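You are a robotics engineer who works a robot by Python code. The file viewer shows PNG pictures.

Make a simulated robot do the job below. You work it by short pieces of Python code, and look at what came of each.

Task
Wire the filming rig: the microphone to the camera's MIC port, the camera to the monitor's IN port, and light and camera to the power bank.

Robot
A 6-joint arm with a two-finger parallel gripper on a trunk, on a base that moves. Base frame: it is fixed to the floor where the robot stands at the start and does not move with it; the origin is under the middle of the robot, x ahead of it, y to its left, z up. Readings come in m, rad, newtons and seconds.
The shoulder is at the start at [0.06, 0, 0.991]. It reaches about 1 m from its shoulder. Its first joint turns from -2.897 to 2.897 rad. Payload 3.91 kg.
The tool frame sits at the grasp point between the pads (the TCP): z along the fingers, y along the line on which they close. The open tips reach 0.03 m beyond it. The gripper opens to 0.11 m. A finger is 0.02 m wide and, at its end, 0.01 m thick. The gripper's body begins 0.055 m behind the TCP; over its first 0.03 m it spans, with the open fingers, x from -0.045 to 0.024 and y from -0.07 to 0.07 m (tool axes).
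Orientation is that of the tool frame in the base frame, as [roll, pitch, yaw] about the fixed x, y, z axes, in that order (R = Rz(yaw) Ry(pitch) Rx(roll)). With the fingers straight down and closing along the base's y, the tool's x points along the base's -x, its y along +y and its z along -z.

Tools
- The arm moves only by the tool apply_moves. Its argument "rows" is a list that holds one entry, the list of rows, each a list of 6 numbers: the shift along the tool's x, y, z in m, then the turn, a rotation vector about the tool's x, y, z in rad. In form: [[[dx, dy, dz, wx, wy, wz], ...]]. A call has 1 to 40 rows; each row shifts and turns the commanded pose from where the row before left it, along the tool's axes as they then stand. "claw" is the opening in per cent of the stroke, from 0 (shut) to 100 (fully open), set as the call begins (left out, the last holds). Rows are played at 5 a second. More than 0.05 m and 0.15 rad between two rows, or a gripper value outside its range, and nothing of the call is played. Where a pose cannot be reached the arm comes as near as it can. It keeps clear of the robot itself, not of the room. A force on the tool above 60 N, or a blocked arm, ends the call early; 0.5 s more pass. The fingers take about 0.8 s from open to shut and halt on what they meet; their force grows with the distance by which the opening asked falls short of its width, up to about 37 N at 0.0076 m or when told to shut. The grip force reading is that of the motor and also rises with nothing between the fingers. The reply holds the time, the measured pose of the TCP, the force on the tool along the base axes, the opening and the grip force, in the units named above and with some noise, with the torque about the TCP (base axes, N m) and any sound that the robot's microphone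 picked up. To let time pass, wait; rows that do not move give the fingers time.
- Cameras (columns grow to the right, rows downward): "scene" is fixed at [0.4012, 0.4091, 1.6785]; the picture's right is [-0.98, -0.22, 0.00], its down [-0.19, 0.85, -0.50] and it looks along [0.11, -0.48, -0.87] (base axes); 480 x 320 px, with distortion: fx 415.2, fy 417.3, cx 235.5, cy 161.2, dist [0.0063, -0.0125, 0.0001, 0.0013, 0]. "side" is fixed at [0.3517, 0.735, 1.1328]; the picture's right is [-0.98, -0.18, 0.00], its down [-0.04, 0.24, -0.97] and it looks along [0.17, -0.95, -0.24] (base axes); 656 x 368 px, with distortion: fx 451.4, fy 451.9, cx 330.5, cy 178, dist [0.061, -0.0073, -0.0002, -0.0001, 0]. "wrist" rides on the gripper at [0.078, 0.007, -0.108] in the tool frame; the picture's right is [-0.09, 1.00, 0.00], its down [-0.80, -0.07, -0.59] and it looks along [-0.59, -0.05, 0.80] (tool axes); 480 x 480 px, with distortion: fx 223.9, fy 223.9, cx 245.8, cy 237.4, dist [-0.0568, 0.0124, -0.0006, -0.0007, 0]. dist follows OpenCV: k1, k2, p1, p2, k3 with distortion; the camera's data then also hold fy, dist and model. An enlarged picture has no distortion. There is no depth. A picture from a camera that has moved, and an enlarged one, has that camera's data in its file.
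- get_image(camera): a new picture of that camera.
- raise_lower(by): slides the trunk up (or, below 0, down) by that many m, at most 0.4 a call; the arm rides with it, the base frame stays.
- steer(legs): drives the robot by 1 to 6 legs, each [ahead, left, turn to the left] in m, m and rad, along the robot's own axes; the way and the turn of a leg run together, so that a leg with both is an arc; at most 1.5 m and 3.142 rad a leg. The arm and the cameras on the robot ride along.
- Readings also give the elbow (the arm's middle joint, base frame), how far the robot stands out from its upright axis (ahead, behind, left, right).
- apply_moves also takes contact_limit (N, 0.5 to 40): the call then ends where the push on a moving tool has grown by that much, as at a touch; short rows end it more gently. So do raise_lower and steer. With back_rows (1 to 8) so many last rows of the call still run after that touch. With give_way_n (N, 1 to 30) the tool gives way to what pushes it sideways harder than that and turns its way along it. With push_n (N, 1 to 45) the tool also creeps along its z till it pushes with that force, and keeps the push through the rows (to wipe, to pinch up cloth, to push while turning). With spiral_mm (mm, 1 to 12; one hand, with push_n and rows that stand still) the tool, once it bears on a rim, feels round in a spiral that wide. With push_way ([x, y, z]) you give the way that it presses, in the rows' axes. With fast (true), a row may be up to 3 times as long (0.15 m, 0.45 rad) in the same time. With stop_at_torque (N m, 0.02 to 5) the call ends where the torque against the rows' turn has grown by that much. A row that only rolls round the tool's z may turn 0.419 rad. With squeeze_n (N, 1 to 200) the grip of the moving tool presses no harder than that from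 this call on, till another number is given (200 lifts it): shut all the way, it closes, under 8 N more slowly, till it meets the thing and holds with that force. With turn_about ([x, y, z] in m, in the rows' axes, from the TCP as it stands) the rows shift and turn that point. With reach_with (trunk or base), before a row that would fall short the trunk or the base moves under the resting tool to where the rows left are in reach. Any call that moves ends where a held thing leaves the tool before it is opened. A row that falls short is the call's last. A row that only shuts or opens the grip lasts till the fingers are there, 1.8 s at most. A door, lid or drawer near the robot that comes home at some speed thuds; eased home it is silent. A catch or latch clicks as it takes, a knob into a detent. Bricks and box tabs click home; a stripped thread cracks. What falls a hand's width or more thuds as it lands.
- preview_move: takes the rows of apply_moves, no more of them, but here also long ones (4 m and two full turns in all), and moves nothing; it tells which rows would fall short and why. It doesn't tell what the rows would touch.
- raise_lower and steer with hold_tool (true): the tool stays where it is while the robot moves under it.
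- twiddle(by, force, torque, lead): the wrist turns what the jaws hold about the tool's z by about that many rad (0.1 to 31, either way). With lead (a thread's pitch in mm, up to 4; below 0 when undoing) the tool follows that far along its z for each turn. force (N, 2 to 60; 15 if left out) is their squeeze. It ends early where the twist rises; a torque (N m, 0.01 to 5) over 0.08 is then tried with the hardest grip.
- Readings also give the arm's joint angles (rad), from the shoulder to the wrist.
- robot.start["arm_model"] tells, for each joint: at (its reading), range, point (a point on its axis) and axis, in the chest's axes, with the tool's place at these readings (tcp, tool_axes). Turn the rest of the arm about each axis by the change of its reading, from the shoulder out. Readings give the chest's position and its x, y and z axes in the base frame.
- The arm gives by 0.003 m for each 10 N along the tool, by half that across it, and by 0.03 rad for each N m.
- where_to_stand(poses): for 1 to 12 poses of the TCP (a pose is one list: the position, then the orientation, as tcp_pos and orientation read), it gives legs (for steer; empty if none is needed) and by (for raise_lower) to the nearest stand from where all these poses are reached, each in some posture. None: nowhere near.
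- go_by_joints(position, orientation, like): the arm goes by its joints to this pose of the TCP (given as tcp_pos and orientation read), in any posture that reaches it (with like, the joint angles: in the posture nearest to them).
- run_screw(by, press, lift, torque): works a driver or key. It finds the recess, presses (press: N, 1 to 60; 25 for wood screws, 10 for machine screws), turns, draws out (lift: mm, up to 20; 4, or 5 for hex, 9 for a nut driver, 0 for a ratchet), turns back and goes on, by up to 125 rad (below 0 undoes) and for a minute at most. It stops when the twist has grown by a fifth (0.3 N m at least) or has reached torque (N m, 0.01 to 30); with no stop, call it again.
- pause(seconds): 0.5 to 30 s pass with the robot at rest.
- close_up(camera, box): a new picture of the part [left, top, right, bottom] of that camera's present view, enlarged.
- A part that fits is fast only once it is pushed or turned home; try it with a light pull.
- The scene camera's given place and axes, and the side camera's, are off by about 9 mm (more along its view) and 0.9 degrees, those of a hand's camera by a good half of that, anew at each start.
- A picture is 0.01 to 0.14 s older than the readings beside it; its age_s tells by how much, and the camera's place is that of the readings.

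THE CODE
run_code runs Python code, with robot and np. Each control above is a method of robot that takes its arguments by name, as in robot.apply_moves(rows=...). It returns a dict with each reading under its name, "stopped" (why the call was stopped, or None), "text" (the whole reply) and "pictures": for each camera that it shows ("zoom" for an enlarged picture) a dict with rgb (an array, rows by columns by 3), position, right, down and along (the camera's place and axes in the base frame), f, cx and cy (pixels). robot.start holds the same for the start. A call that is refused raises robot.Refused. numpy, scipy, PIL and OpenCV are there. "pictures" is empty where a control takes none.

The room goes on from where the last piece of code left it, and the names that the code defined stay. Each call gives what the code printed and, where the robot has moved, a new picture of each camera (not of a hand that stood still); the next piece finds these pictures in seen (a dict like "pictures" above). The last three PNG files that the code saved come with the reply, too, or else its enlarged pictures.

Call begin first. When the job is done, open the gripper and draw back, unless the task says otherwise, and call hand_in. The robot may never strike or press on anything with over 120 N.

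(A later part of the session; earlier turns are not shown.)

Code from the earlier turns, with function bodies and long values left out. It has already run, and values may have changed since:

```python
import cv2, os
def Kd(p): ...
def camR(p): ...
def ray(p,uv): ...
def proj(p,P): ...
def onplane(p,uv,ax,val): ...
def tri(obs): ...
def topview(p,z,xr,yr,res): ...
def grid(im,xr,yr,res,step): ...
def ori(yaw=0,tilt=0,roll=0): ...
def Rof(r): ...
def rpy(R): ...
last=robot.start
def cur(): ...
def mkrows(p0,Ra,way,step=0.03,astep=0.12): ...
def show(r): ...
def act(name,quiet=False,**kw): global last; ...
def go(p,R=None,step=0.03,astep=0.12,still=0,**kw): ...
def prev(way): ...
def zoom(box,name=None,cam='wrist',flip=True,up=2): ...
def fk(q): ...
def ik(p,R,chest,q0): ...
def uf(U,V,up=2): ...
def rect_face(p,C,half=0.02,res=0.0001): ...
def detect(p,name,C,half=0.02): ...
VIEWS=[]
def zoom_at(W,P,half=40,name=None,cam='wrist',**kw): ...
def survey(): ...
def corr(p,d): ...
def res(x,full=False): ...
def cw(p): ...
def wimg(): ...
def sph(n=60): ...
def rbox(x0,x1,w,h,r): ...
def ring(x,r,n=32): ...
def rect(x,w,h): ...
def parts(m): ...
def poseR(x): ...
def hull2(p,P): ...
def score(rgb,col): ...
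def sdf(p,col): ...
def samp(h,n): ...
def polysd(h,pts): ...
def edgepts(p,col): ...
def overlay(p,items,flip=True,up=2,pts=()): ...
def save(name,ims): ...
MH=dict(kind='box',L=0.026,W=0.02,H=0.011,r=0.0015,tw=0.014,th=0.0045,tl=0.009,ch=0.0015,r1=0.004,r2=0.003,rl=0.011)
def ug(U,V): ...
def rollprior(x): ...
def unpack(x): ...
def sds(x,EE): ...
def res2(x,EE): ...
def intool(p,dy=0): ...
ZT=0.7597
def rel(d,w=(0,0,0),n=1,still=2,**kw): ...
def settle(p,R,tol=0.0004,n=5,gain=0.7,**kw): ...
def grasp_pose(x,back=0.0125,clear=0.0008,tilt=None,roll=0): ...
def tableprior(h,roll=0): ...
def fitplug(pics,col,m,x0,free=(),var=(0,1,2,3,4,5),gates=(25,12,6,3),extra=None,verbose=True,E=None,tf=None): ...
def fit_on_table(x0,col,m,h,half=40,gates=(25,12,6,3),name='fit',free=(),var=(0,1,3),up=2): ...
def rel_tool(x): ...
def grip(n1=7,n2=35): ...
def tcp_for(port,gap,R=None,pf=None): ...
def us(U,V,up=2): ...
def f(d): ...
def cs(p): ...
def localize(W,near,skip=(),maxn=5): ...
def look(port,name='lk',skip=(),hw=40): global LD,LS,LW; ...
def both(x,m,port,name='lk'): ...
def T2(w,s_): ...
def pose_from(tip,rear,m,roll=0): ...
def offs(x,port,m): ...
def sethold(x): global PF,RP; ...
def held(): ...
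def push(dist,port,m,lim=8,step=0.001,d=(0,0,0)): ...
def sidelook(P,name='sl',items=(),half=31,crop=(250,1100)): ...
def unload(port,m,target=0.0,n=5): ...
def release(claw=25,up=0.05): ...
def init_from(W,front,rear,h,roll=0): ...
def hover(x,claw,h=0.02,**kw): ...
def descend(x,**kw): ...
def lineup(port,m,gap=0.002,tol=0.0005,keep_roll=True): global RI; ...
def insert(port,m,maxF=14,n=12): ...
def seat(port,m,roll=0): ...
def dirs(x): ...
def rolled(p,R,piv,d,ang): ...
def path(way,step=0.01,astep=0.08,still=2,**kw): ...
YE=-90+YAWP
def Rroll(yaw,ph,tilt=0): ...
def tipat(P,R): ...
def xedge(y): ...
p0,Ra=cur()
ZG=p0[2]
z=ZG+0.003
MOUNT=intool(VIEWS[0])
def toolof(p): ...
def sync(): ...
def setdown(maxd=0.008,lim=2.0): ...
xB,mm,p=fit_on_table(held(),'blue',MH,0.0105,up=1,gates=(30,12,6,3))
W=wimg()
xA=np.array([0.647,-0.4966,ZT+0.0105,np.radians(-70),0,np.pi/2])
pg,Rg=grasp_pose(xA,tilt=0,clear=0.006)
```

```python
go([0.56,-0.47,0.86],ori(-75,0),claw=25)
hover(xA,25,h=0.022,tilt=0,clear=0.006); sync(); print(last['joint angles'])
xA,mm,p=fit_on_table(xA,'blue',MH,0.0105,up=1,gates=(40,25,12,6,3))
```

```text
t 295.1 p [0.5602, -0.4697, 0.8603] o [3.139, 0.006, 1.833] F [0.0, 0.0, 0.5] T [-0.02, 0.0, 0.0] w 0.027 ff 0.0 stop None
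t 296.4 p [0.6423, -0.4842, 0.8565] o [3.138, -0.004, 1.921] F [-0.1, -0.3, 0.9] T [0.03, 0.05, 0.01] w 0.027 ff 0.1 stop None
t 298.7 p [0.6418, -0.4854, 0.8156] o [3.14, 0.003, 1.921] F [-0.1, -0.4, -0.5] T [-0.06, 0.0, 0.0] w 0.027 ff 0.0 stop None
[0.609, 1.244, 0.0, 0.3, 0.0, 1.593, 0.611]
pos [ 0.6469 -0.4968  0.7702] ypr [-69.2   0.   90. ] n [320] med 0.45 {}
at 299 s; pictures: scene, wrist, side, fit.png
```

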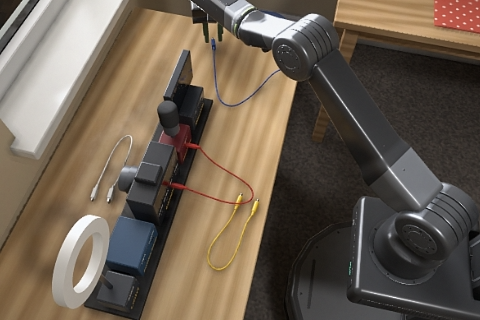

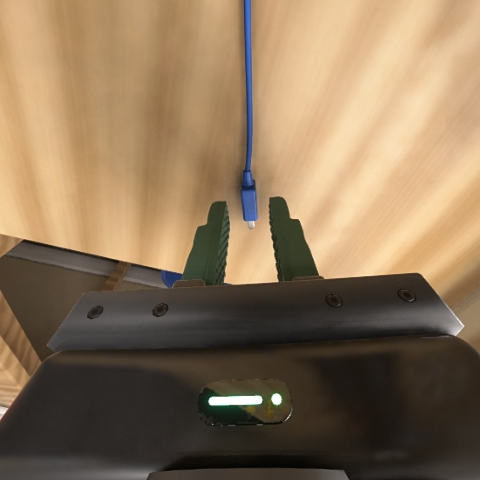

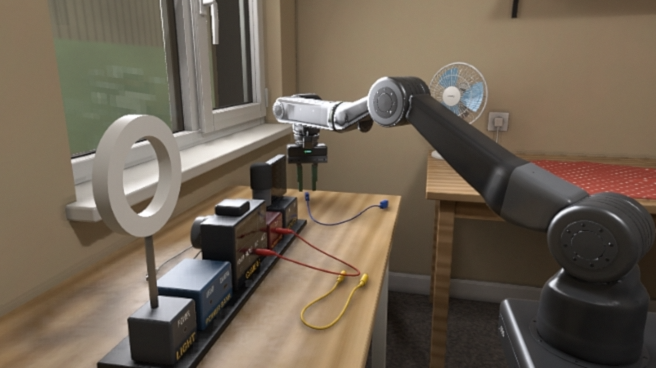

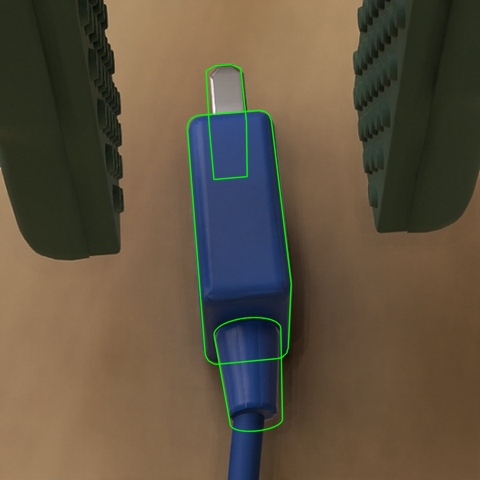

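```python
descend(xA,tilt=0,clear=0.006)
grip(7,25)
p0,Ra=cur(); z=ZT+0.036+0.003
path([([p0[0],p0[1],z],Ra),([0.56,-0.45,z],ori(-63,0)),([0.485,-0.415,z],ori(-58,0))],step=0.008,astep=0.05,contact_limit=5)
setdown()
act('apply_moves',rows=[[[0.]*6]*5],claw=25)
rel([0,0,0.05],n=4,still=1)
go([0.43,-0.43,0.85],ori(-90,0),still=3); sync()
W=wimg()
xr,yr=(0.33,0.62),(-0.55,-0.2)
```

```text
t 301.0 p [0.6422, -0.4845, 0.8009] o [3.14, -0.001, 1.931] F [-0.2, -0.1, -0.2] T [0.02, -0.03, 0.0] w 0.027 ff 0.1 stop None
settled 3 err mm [ 0.4 -0.8  0.7] deg [ 0.2   0.11 -0.17]
t 304.6 p [0.6428, -0.4859, 0.7966] o [-3.141, -0.004, 1.931] F [0.3, 0.2, -0.6] T [-0.02, -0.02, -0.01] w 0.027 ff 0.0 stop None
t 306.6 p [0.6432, -0.4858, 0.7968] o [-3.136, 0.001, 1.929] F [0.2, -0.8, 0.3] T [-0.01, 0.03, -0.03] w 0.0102 ff 15.3 stop None
t 308.2 p [0.6428, -0.4858, 0.7968] o [-3.134, 0.001, 1.931] F [-0.4, -0.3, 0.8] T [0.0, -0.01, -0.01] w 0.0102 ff 22.4 stop None
t 316.1 p [0.4849, -0.4143, 0.7976] o [3.139, -0.004, 2.129] F [-0.3, -0.2, 0.0] T [-0.01, -0.03, -0.01] w 0.0102 ff 22.6 stop None
setdown stopped in row 5: th [0.4843, -0.4148, 0.7963] [0.17, -0.66, 0.08]
t 319.6 p [0.4848, -0.4163, 0.7958] o [3.139, -0.006, 2.129] F [0.2, -0.3, 0.8] T [0.01, -0.02, 0.0] w 0.028 ff 0.1 stop None
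t 320.9 p [0.4842, -0.4143, 0.847] o [3.139, -0.006, 2.129] F [0.6, -0.2, 0.0] T [-0.01, 0.01, -0.03] w 0.028 ff 0.2 stop None
t 322.6 p [0.4301, -0.4311, 0.85] o [3.135, 0.006, 1.573] F [-0.2, 0.0, -0.4] T [0.02, 0.02, -0.01] w 0.028 ff 0.1 stop None
at 323 s; pictures: scene, wrist, side
```

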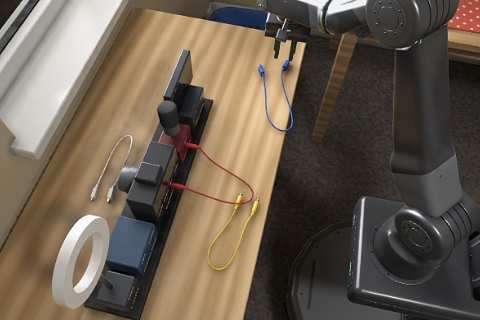

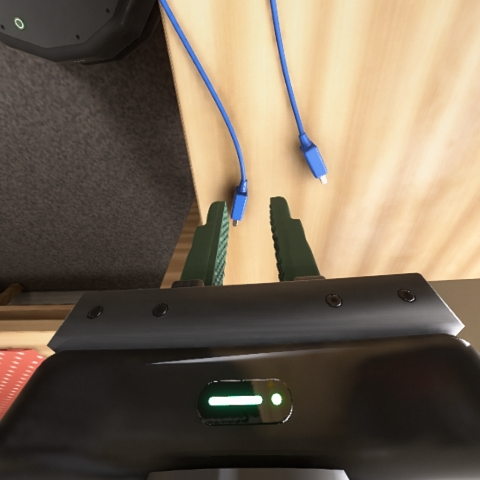

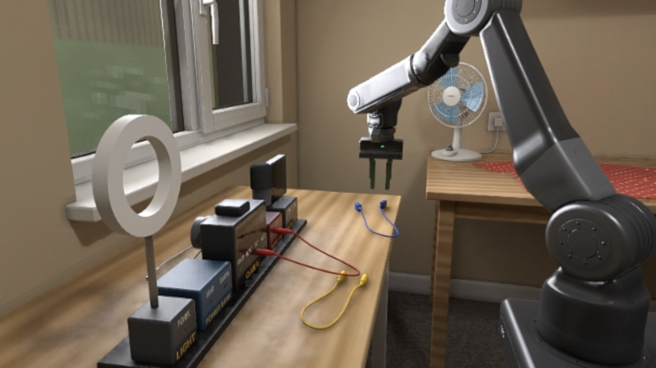

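```python
x=init_from(W,(237,219),(243,193),0.0105,np.pi/2)
xB,mm,p=fit_on_table(x,'blue',MH,0.0105,up=1,gates=(40,25,12,6,3))
hover(xB,24,h=0.02,tilt=0,clear=0.006)
descend(xB,tilt=0,clear=0.006)
grip(7,25); sync()
xB,mm,p=fit_on_table(xB,'blue',MH,0.0105,up=1,gates=(25,12,6,3)); rel_tool(xB)
def edge_in(p,y0,y1,xg=None):
    pts=[]; f=cv2.GaussianBlur(p['rgb'].astype(np.float32),(0,0),0.8); g=f[...,0]-f[...,2]
    for y in np.linspace(y0,y1,15):
        xs=xedge(y)+np.arange(-0.008,0.008,0.00005)
        uv=proj(p,np.c_[xs,np.full_like(xs,y),np.full_like(xs,ZT-0.002)]).astype(np.float32)
        if uv.min()<1 or uv.max()>478: continue
        v=cv2.remap(g,uv[None,:,0],uv[None,:,1],cv2.INTER_LINEAR)[0]
        base=np.median(v[:40]); k=np.argmax(v>base+12)
        if k>0: pts.append((y,xs[k]-xedge(y)))
    return np.array(pts)
def overhang(x0,col,m,h,half=45):
    W=wimg(); x0=np.array(x0,float); x0[2]=ZT+h
    p=cw(zoom_at(cw(W),x0[:3]-0.012*poseR(x0)[:,0],half))
    x,mm=fitplug([p],col,m,x0,var=(0,1,3,5),gates=(25,12,6,3))
    e=edge_in(p,x[1]-0.035,x[1]+0.05); print('edge offs',(e[:,1]*1000).round(1))
    eo=np.median(e[:,1]); R=poseR(x)
    ins=[(x[:3]-s_*R[:,0])[0]-xedge((x[:3]-s_*R[:,0])[1])-eo for s_ in (0,m['L'])]
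    print('axis inside the edge: front %.1f rear %.1f'%(ins[0]*1e3,ins[1]*1e3))
    save('fit',[overlay(p,[(x,m)],up=2,pts=[[xedge(y)+eo,y,ZT-0.002] for y in x[1]+np.array([-0.02,0,0.025,0.04])])])
    return x,np.array(ins),eo
Rq=ori(YE+3,0); p0,Ra=cur(); yq=-0.45
pq=np.array([xedge(yq)+0.0028,yq,ZT+0.036+0.002])
path([(p0+[0,0,0.002],Ra),(pq,Rq)],step=0.004,astep=0.04); settle(pq-[0,0,0.0015],Rq,tol=0.0005); sync()
p0,Ra=cur(); x=np.r_[p0+Ra@[-0.0125,0,0.0255],np.radians(YE+3),0,np.pi/2]
xB,ins,eo=overhang(x,'blue',MH,0.0105)
```

```text
pos [ 0.4169 -0.4602  0.7702] ypr [-106.9    0.    90. ] n [245] med 0.61 {}
t 324.3 p [0.4213, -0.4474, 0.8561] o [-3.138, -0.002, 1.267] F [-0.4, 0.3, -0.5] T [-0.01, 0.01, 0.0] w 0.0258 ff 0.2 stop None
t 326.7 p [0.4214, -0.448, 0.8154] o [-3.139, 0.004, 1.278] F [0.5, -0.1, 0.3] T [-0.03, 0.02, -0.03] w 0.0258 ff 0.0 stop None
t 328.5 p [0.4183, -0.4485, 0.7976] o [3.139, -0.001, 1.279] F [0.1, 0.3, -0.4] T [0.0, -0.01, 0.01] w 0.0258 ff 0.1 stop None
settled 1 err mm [0.1 0.4 0.3] deg [ 0.01 -0.16  0.2 ]
t 329.4 p [0.4206, -0.4479, 0.7962] o [3.139, -0.001, 1.279] F [0.1, -0.2, -0.4] T [0.03, -0.02, 0.02] w 0.0258 ff 0.1 stop None
t 331.6 p [0.4208, -0.4481, 0.7967] o [-3.14, -0.006, 1.279] F [0.4, 0.5, -0.5] T [0.0, -0.03, -0.03] w 0.0101 ff 17.3 stop None
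t 332.8 p [0.421, -0.4476, 0.7966] o [-3.141, 0.0, 1.28] F [-0.7, -0.9, -0.5] T [0.01, 0.03, 0.01] w 0.01 ff 22.5 stop None
pos [ 0.4157 -0.4613  0.7702] ypr [-106.4    0.    90. ] n [308] med 0.64 {}
plug in tool [-14.   -0.3  26.9] axis [-1.     0.007 -0.004] tilt -0.2
t 336.3 p [0.3835, -0.4504, 0.7973] o [-3.135, 0.001, 1.597] F [0.2, -0.1, 0.2] T [0.03, -0.02, 0.01] w 0.01 ff 22.5 stop None
settled 1 err mm [0.5 0.4 0.1] deg [ 0.06 -0.09 -0.02]
pos [ 0.3831 -0.4643  0.7702] ypr [-88.3   0.   92.2] n [259] med 0.69 {}
edge offs [-1.1  0.1 -2.5  0.2  6.   5.2  0.9]
axis inside the edge: front 3.8 rear 2.4
at 338 s; pictures: scene, wrist, side, fit.png
```

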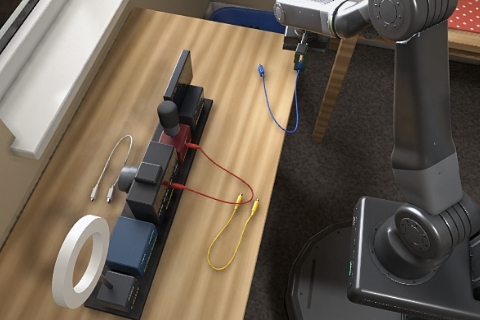

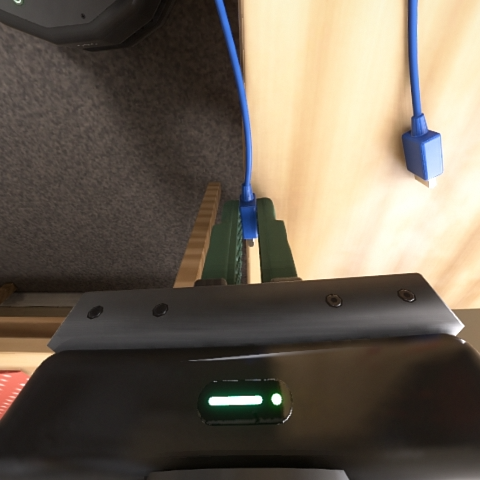

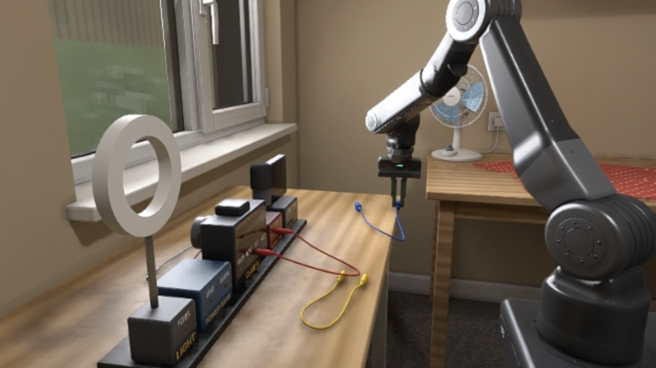

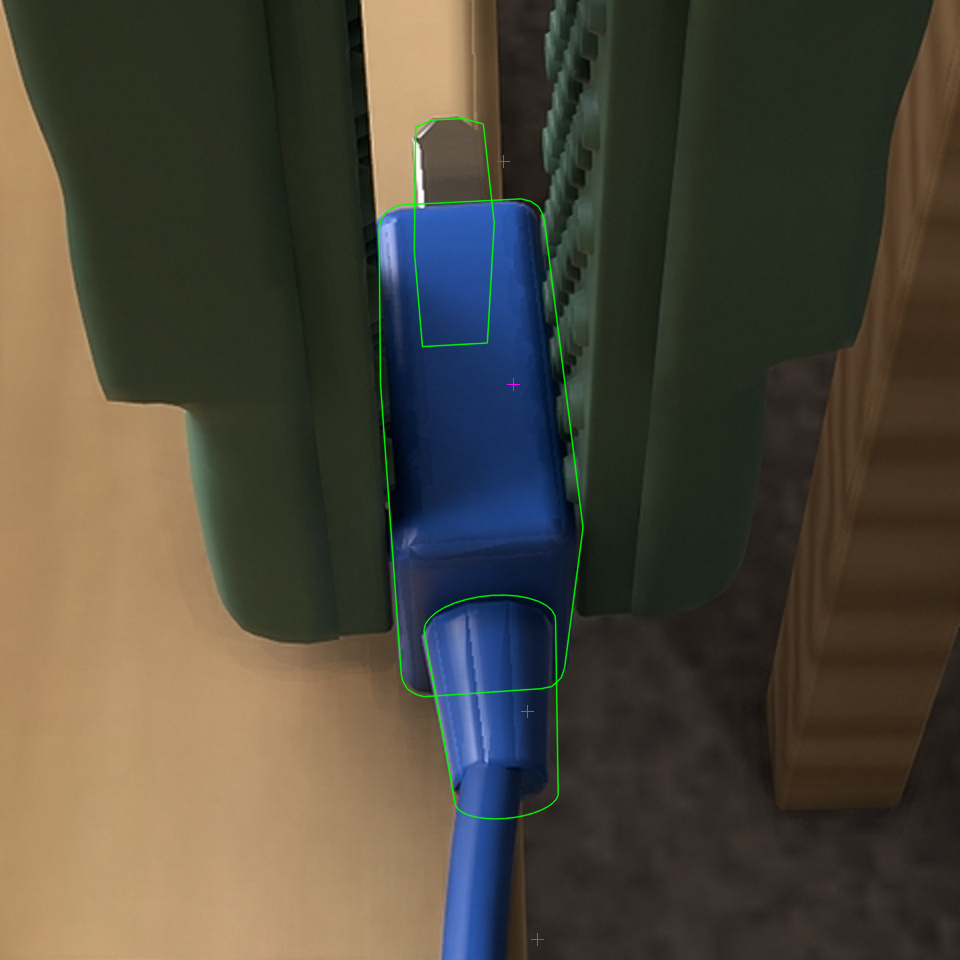

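```python
p0,Ra=cur()
settle(p0+[-0.0012,0,0.0008],Rq,tol=0.0004)
setdown(0.004,1.5)
act('apply_moves',rows=[[[0.]*6]*5],claw=13); sync()
def overhang(x0,col,m,h,half=45,var=(0,1,3,5)):
    W=wimg(); x0=np.array(x0,float); x0[2]=ZT+h
    p=cw(zoom_at(cw(W),x0[:3]-0.012*poseR(x0)[:,0],half))
    x,mm=fitplug([p],col,m,x0,var=var,gates=(25,12,6,3))
    e=edge_in(p,x[1]-0.06,x[1]+0.06); print('edge offs',(e[:,1]*1000).round(1) if len(e) else None)
    R=poseR(x)
    ins=[(x[:3]-s_*R[:,0])[0]-xedge((x[:3]-s_*R[:,0])[1]) for s_ in (0,m['L'])]
    print('axis inside nominal edge: front %.1f rear %.1f'%(ins[0]*1e3,ins[1]*1e3))
    a=sidelook(x[:3],None,half=31,crop=(400,900))
    save('fit',[overlay(p,[(x,m)],up=2,pts=[[xedge(y),y,ZT-0.002] for y in x[1]+np.array([-0.02,0,0.025,0.04])]),a])
    return x
xB=overhang(xB,'blue',MH,0.0105)
```

```text
settled 4 err mm [ 0.9  0.3 -0.1] deg [-0.    0.03 -0.02]
setdown stopped in row 3: th [0.3831, -0.4496, 0.7967] [0.49, -0.06, 0.14]
t 347.4 p [0.3806, -0.4495, 0.7973] o [-3.137, 0.0, 1.597] F [0.0, -0.1, 0.4] T [0.02, -0.03, -0.03] w 0.0138 ff 0.1 stop None
pos [ 0.3812 -0.4646  0.7702] ypr [-88.    0.   90.7] n [329] med 0.5 {}
edge offs [-0.9 -0.9 -0.6 -6.3 -5.8 -6.4  6.9  3.9  3.4]
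axis inside nominal edge: front 2.2 rear 0.6
at 348 s; pictures: scene, wrist, side, fit.png
```

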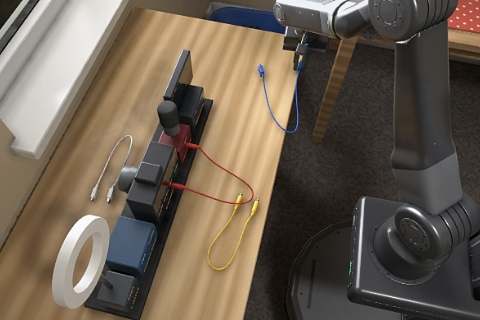

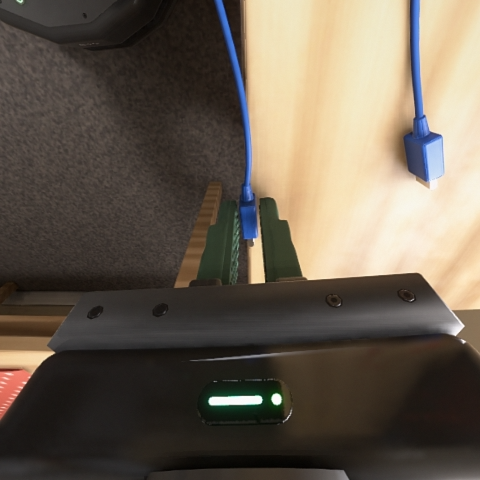

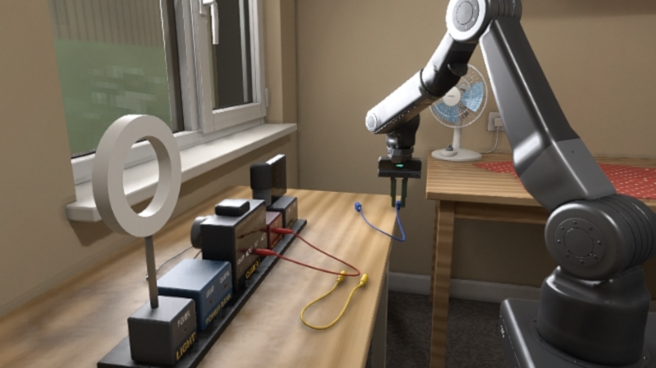

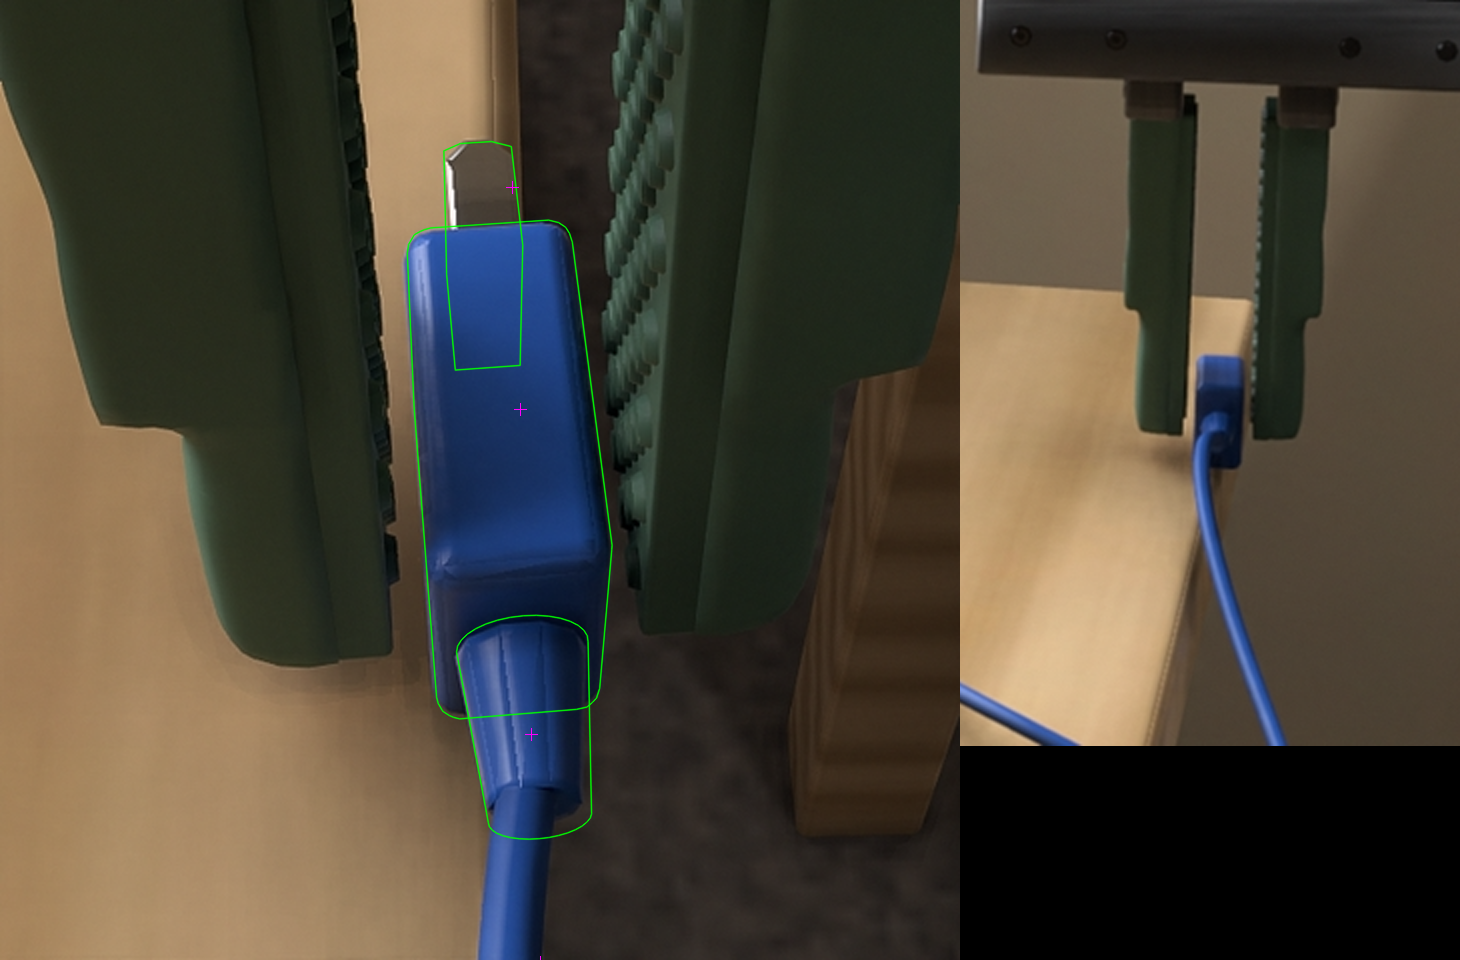

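```python
act('apply_moves',rows=[[[0.]*6]*3],claw=0,squeeze_n=15)
p0,Ra=cur()
settle(p0+[-0.0011,0,0.0006],Rq,tol=0.0004,gain=0.5)
act('apply_moves',rows=[[[0.]*6]*5],claw=13); sync()
xB=overhang(xB,'blue',MH,0.0105)
```

```text
t 349.5 p [0.3809, -0.4493, 0.7972] o [3.139, 0.0, 1.598] F [-1.5, -0.1, 1.2] T [-0.05, 0.02, 0.01] w 0.0098 ff 17.2 stop None
settled 4 err mm [-0.3 -0.7  0.2] deg [-0.17  0.09  0.03]
t 355.5 p [0.3802, -0.4494, 0.7983] o [-3.138, 0.003, 1.598] F [-0.3, -0.7, 0.0] T [0.01, 0.01, -0.01] w 0.0141 ff 0.1 stop None
pos [ 0.3796 -0.4639  0.7702] ypr [-86.3   0.   95.6] n [225] med 0.51 {}
edge offs [-0.5 -0.4  2.3  2.6  0.4]
axis inside nominal edge: front 0.5 rear -1.8
at 356 s; pictures: scene, wrist, side, fit.png
```

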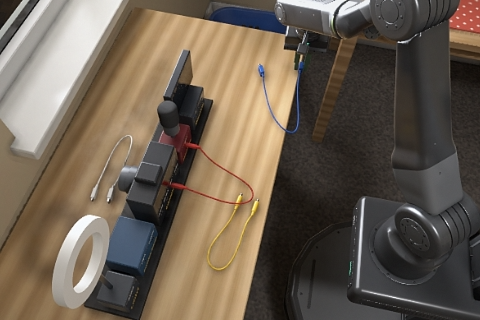

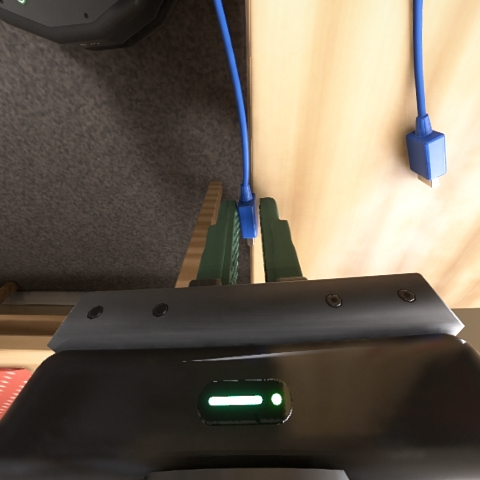

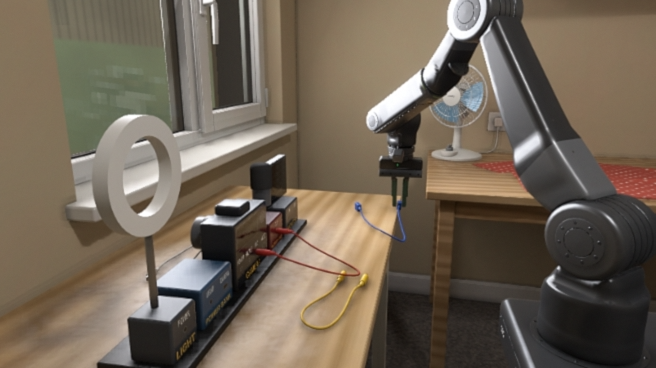

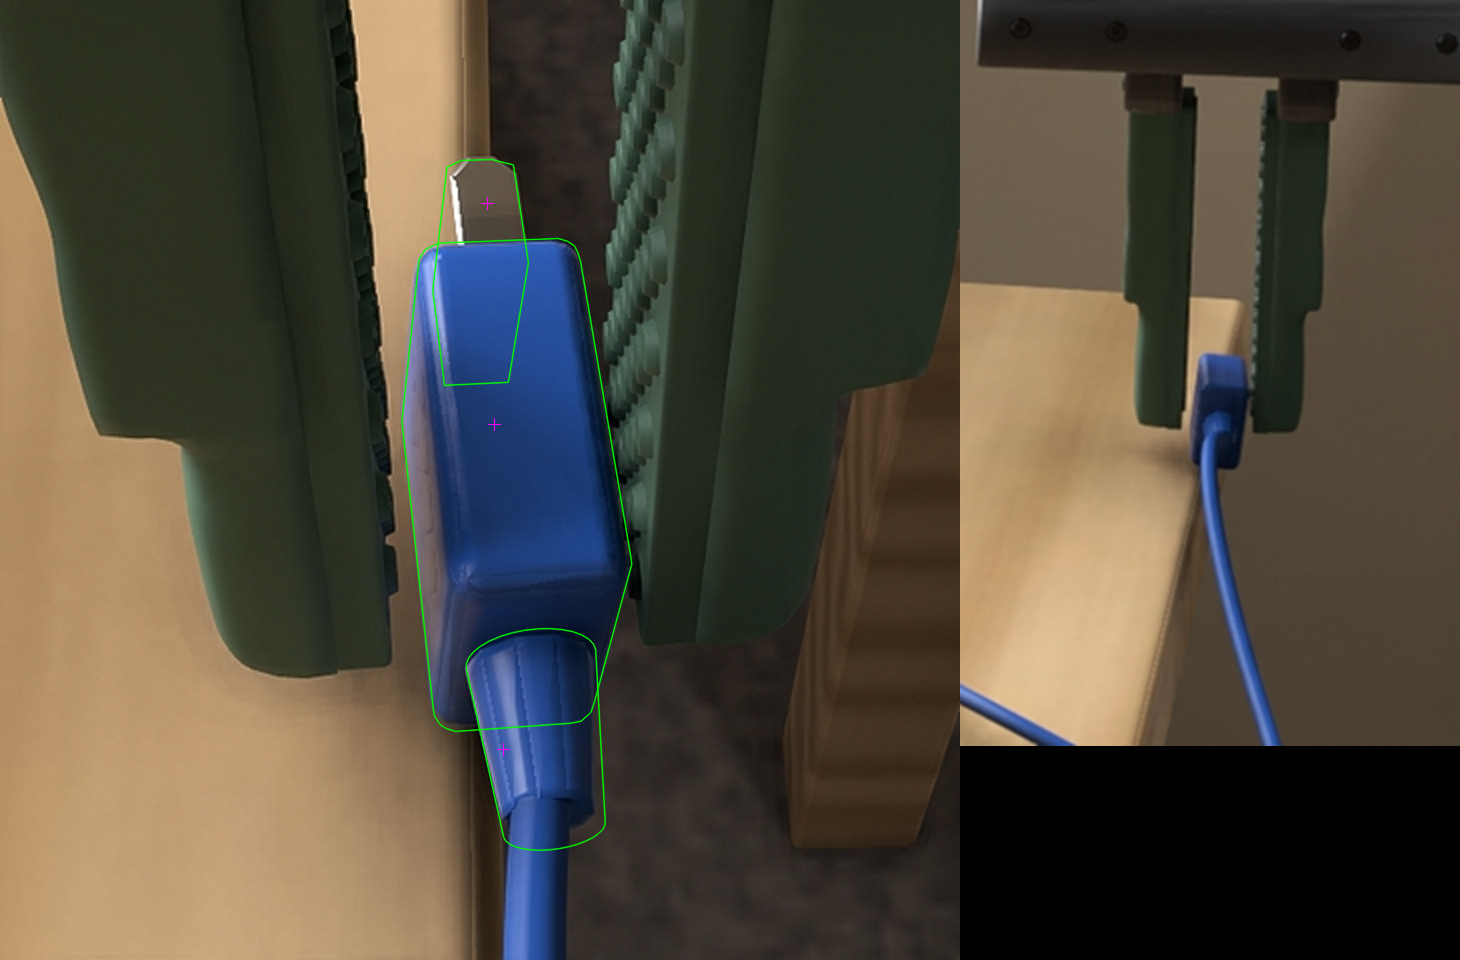

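```python
act('apply_moves',rows=[[[0.]*6]*3],claw=0,squeeze_n=15)
p0,Ra=cur()
settle(np.array([0.3809,-0.4494,0.7980]),Rq,tol=0.0004,gain=0.5)
act('apply_moves',rows=[[[0.]*6]*5],claw=13); sync()
xB=overhang(xB,'blue',MH,0.0105)
```

```text
t 357.4 p [0.3797, -0.4502, 0.7981] o [3.14, -0.005, 1.599] F [0.0, 1.1, 2.1] T [0.04, -0.04, 0.0] w 0.0103 ff 16.7 stop None
settled 4 err mm [ 0.1 -1.5  0.6] deg [-0.17 -0.1   0.03]
t 363.9 p [0.3812, -0.4494, 0.799] o [-3.142, 0.001, 1.598] F [0.0, -0.8, 0.1] T [-0.02, 0.0, -0.03] w 0.0142 ff 0.2 stop None
pos [ 0.381  -0.4639  0.7702] ypr [-90.7   0.   98.1] n [231] med 0.9 {}
edge offs [-0.2 -0.2 -6.4 -5.  -5.4  5.4  4.9]
axis inside nominal edge: front 1.9 rear 1.6
at 364 s; pictures: scene, wrist, side, fit.png
```

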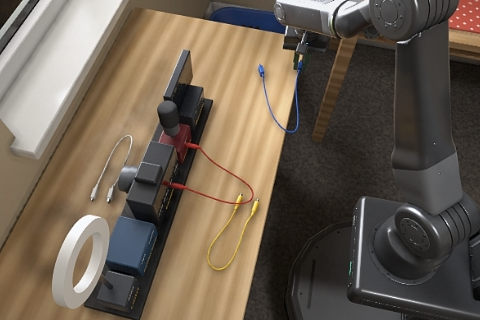

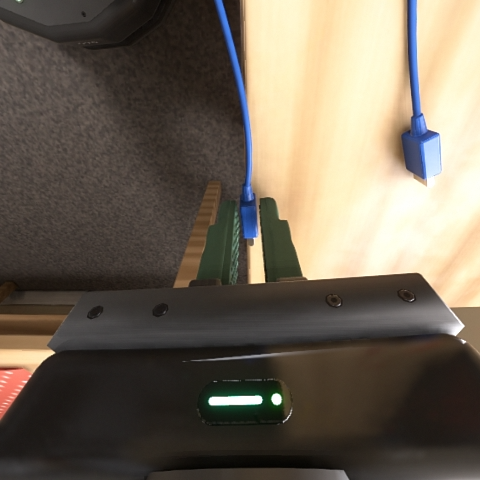

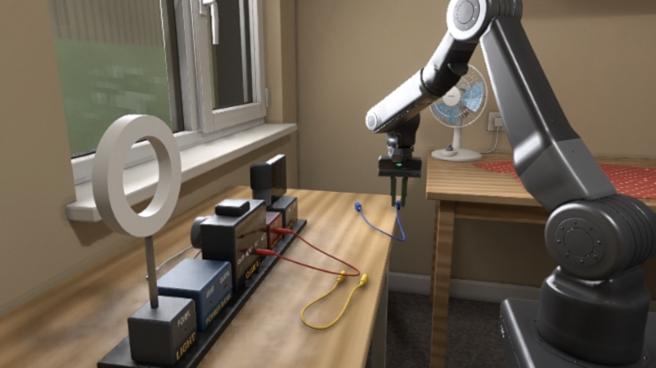

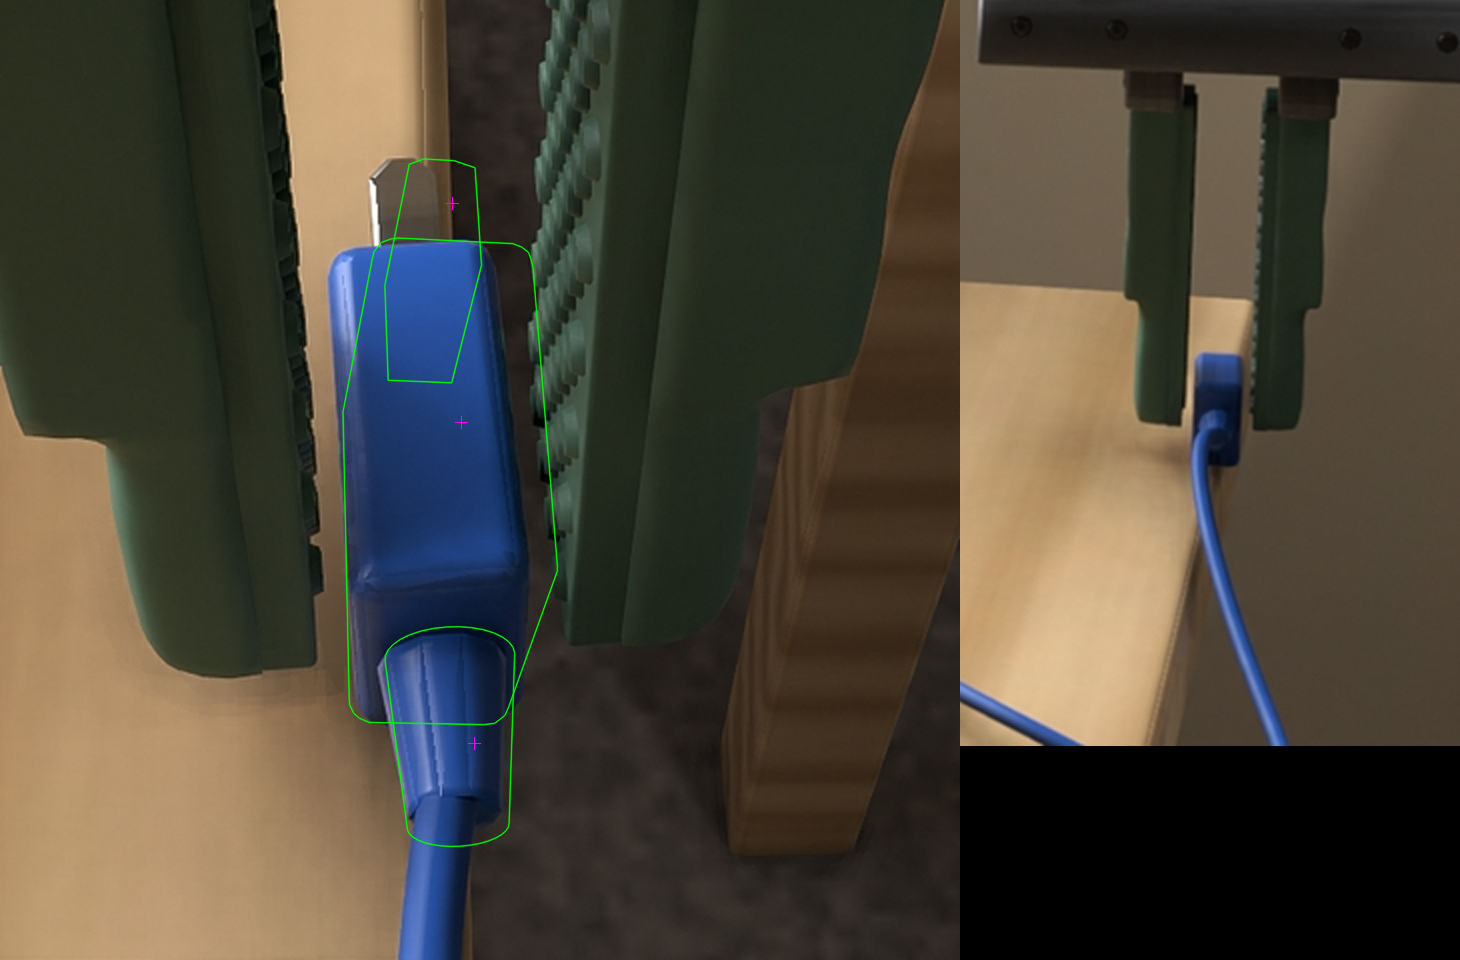

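```python
act('apply_moves',rows=[[[0.]*6]*4],claw=30)
rel([0,0,0.03],n=6,still=2); sync()
xB=overhang([0.382,-0.464,0,np.radians(-88),0,np.pi/2],'blue',MH,0.0105,var=(0,1,3))
Rh=Rroll(np.degrees(xB[3])-1.5,90); NE=Rh[:,2].copy()
d,l=dirs(xB); c=xB[:3]-0.0145*d
far_=c-NE*0.025
path([tipat([0.375,c[1],0.84],Rroll(YE,10)),tipat([0.355,c[1],0.84],Rroll(YE,55)),tipat(far_+[0,0,0.05],Rh),tipat(far_,Rh)],step=0.015,astep=0.1,claw=30)
settle(*tipat(c-NE*0.012,Rh),tol=0.0005); sync()
def hlook(c,x,m):
    W=wimg(); pz=cw(zoom_at(cw(W),c,40))
    a=sidelook(c,None,half=31,crop=(400,1000))
    save('sl',[overlay(pz,[(x,m)],up=2),a]); return pz
pz=hlook(c,xB,MH)
```

```text
t 365.8 p [0.3817, -0.45, 0.7983] o [-3.14, 0.001, 1.598] F [0.1, 0.2, 0.0] T [0.0, -0.04, -0.02] w 0.033 ff 0.1 stop None
t 367.5 p [0.3795, -0.4496, 0.8266] o [-3.14, 0.001, 1.598] F [0.0, -0.2, -0.6] T [-0.04, -0.02, 0.02] w 0.033 ff 0.1 stop None
pos [ 0.3819 -0.4648  0.7702] ypr [-88.6   0.   90. ] n [296] med 0.67 {}
edge offs [-0.5 -0.4 -0.2  5.3  4.5  0.4]
axis inside nominal edge: front 2.9 rear 1.6
t 372.9 p [0.326, -0.4497, 0.7703] o [1.569, 0.005, 1.57] F [0.1, -0.3, -0.7] T [-0.01, 0.02, 0.0] w 0.033 ff 0.0 stop None
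settled 4 err mm [-1.1 -0.3 -0.9] deg [-0.17  0.07 -0.06]
at 378 s; pictures: scene, wrist, side, fit.png, sl.png
```

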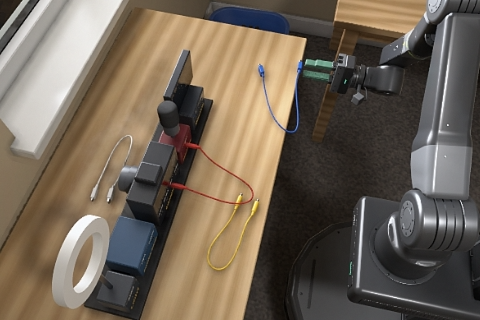

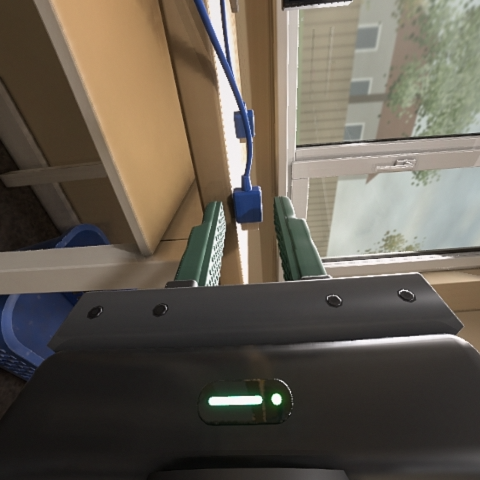

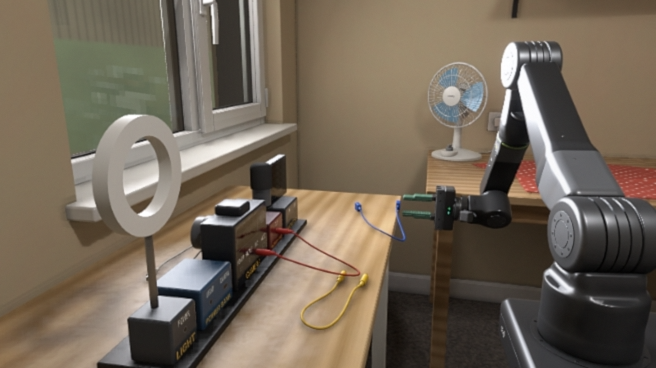

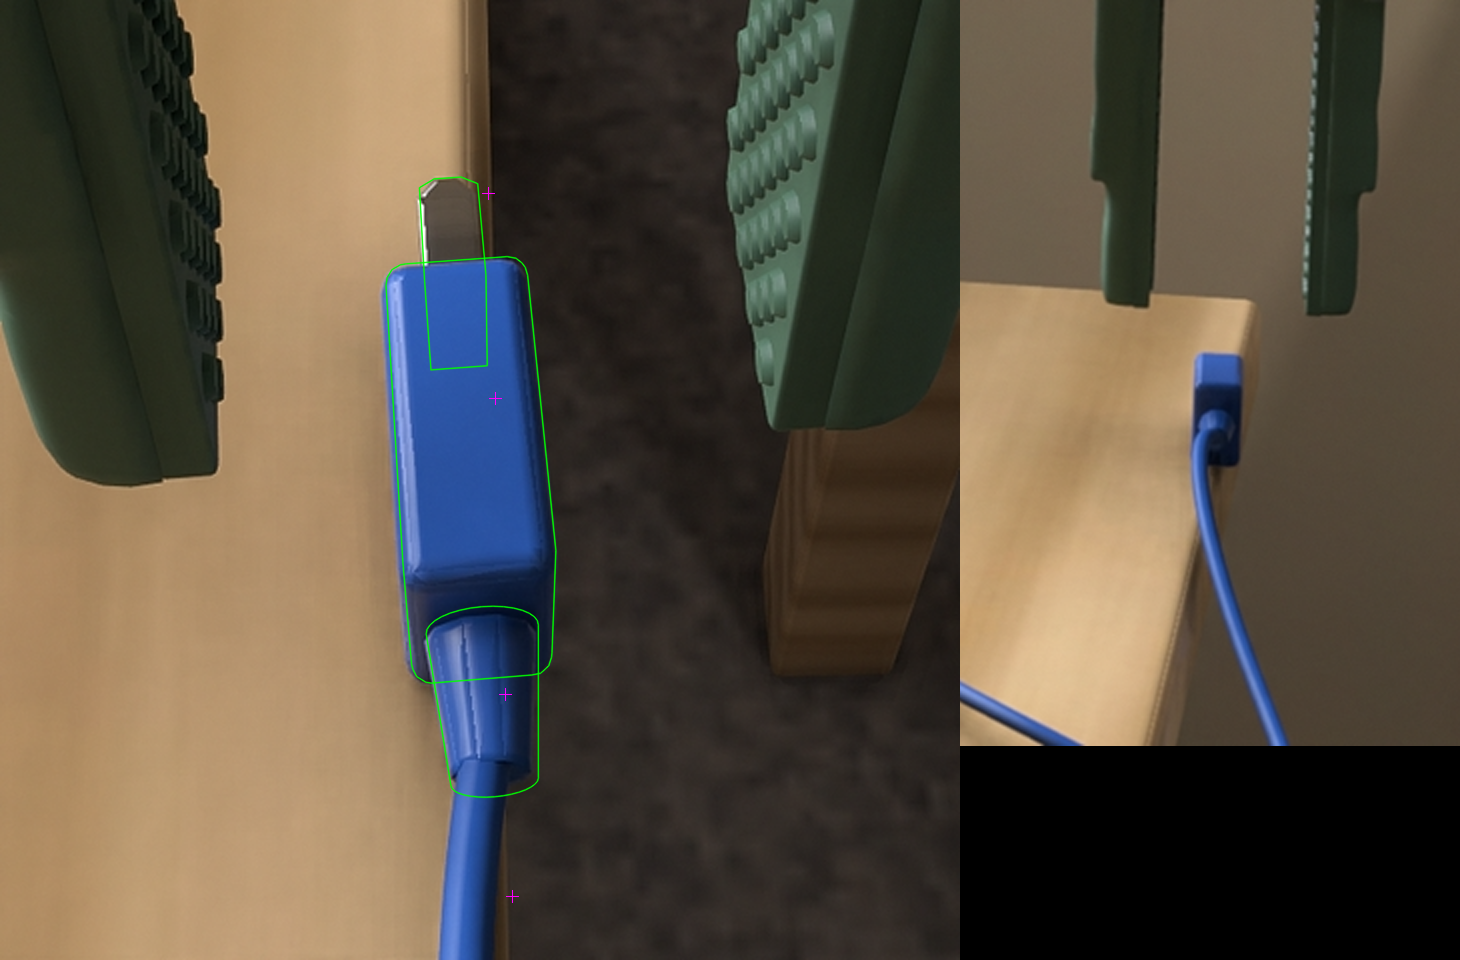

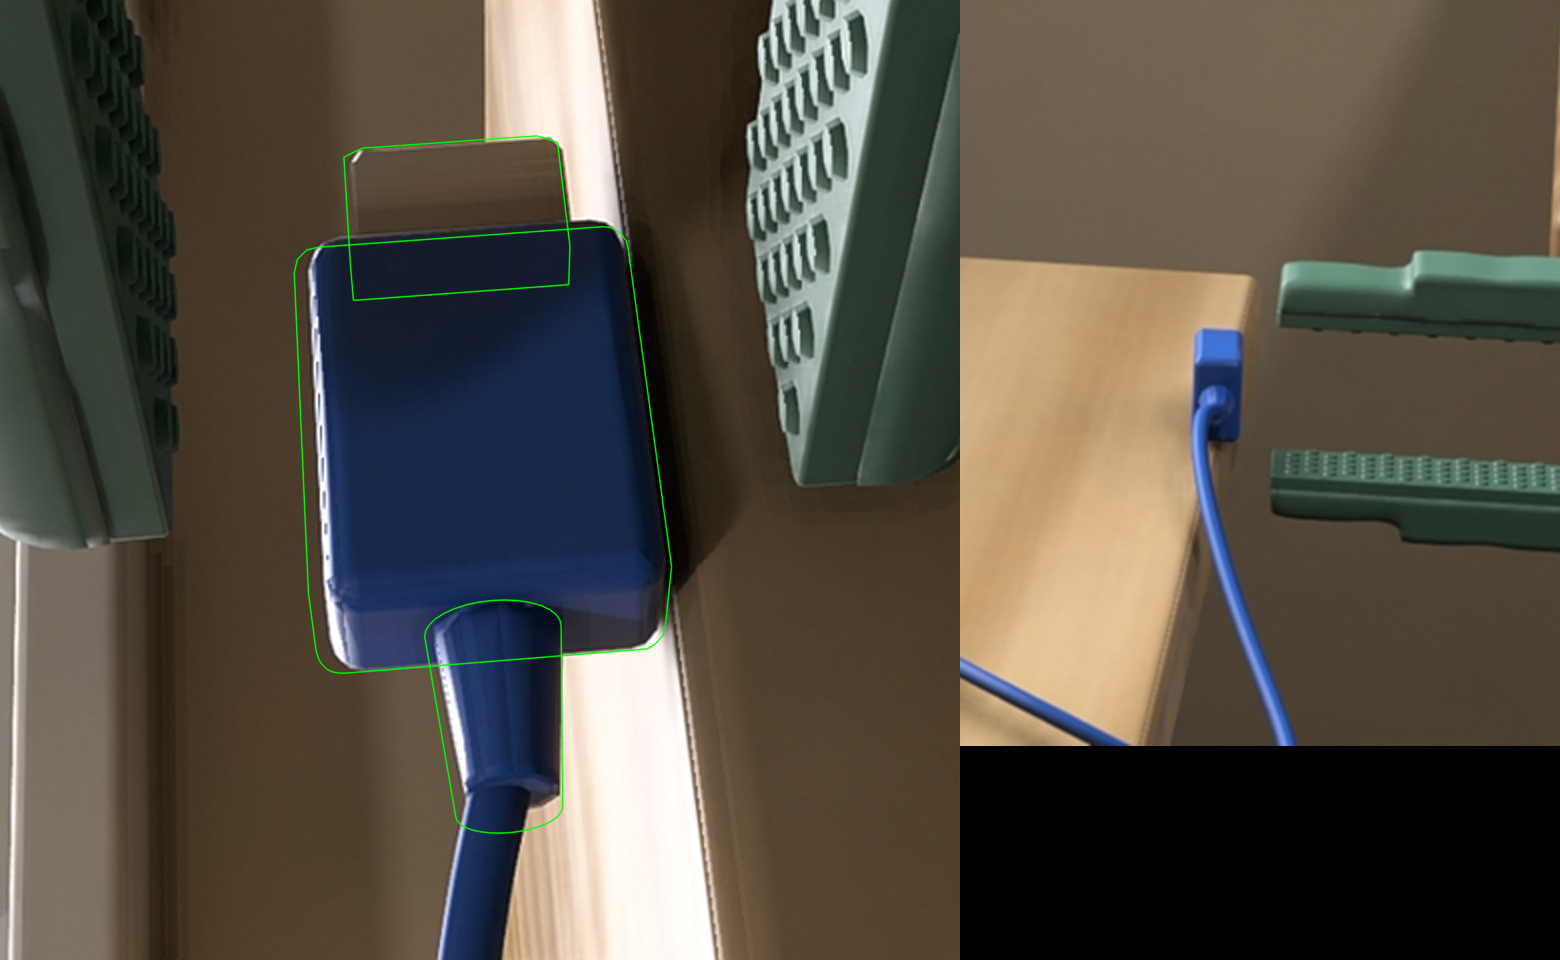

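```python
MH.update(W=0.020,H=0.010,rl=0.0105); xB[2]=ZT+0.010
Rh=Rroll(YE+0.3,90); NE=Rh[:,2].copy(); c[2]=ZT+0.010
go(*tipat(c-NE*0.007,Rh),step=0.002,still=2,claw=24)
r=rel(NE*0.008,n=12,still=0,contact_limit=2.0)
r=sync(); show(r); print(r['mean force']); p0,Ra=cur(); t=p0+0.03*Ra[:,2]; print('tip',t,'edge',xedge(t[1]))
pz=hlook(c,xB,MH)
xq,_=fitplug([pz],'blue',MH,xB,var=(0,1,2),gates=(12,6,3)); print('in tool',(toolof(pz)[1].T@(xq[:3]-toolof(pz)[0]))*1000)
```

```text
t 379.2 p [0.3449, -0.4494, 0.7704] o [1.564, -0.002, 1.555] F [-0.2, 0.1, -0.2] T [-0.01, 0.0, -0.02] w 0.0261 ff 0.0 stop None
t 381.4 p [0.3489, -0.4493, 0.7702] o [1.564, -0.002, 1.555] F [-0.7, -0.3, -0.3] T [-0.01, 0.02, 0.07] w 0.0261 ff 0.3 stop stopped in row 9: the force on the tool changed by as much as was asked; the commanded pose now lies on the row's line, as far along as the tool got
t 381.9 p [0.349, -0.4492, 0.7711] o [1.564, -0.002, 1.555] F [0.4, 0.4, 0.5] T [0.0, -0.02, 0.01] w 0.0261 ff 0.0 stop None
[-0.42, 0.18, -0.1]
tip [ 0.379  -0.4497  0.7713] edge 0.37945400391455775
pos [ 0.3854 -0.4661  0.7697] ypr [-88.6   0.   90. ] n [314] med 0.36 {}
in tool [-14.8492   0.3612  30.0296]
at 382 s; pictures: scene, wrist, side, sl.png
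```

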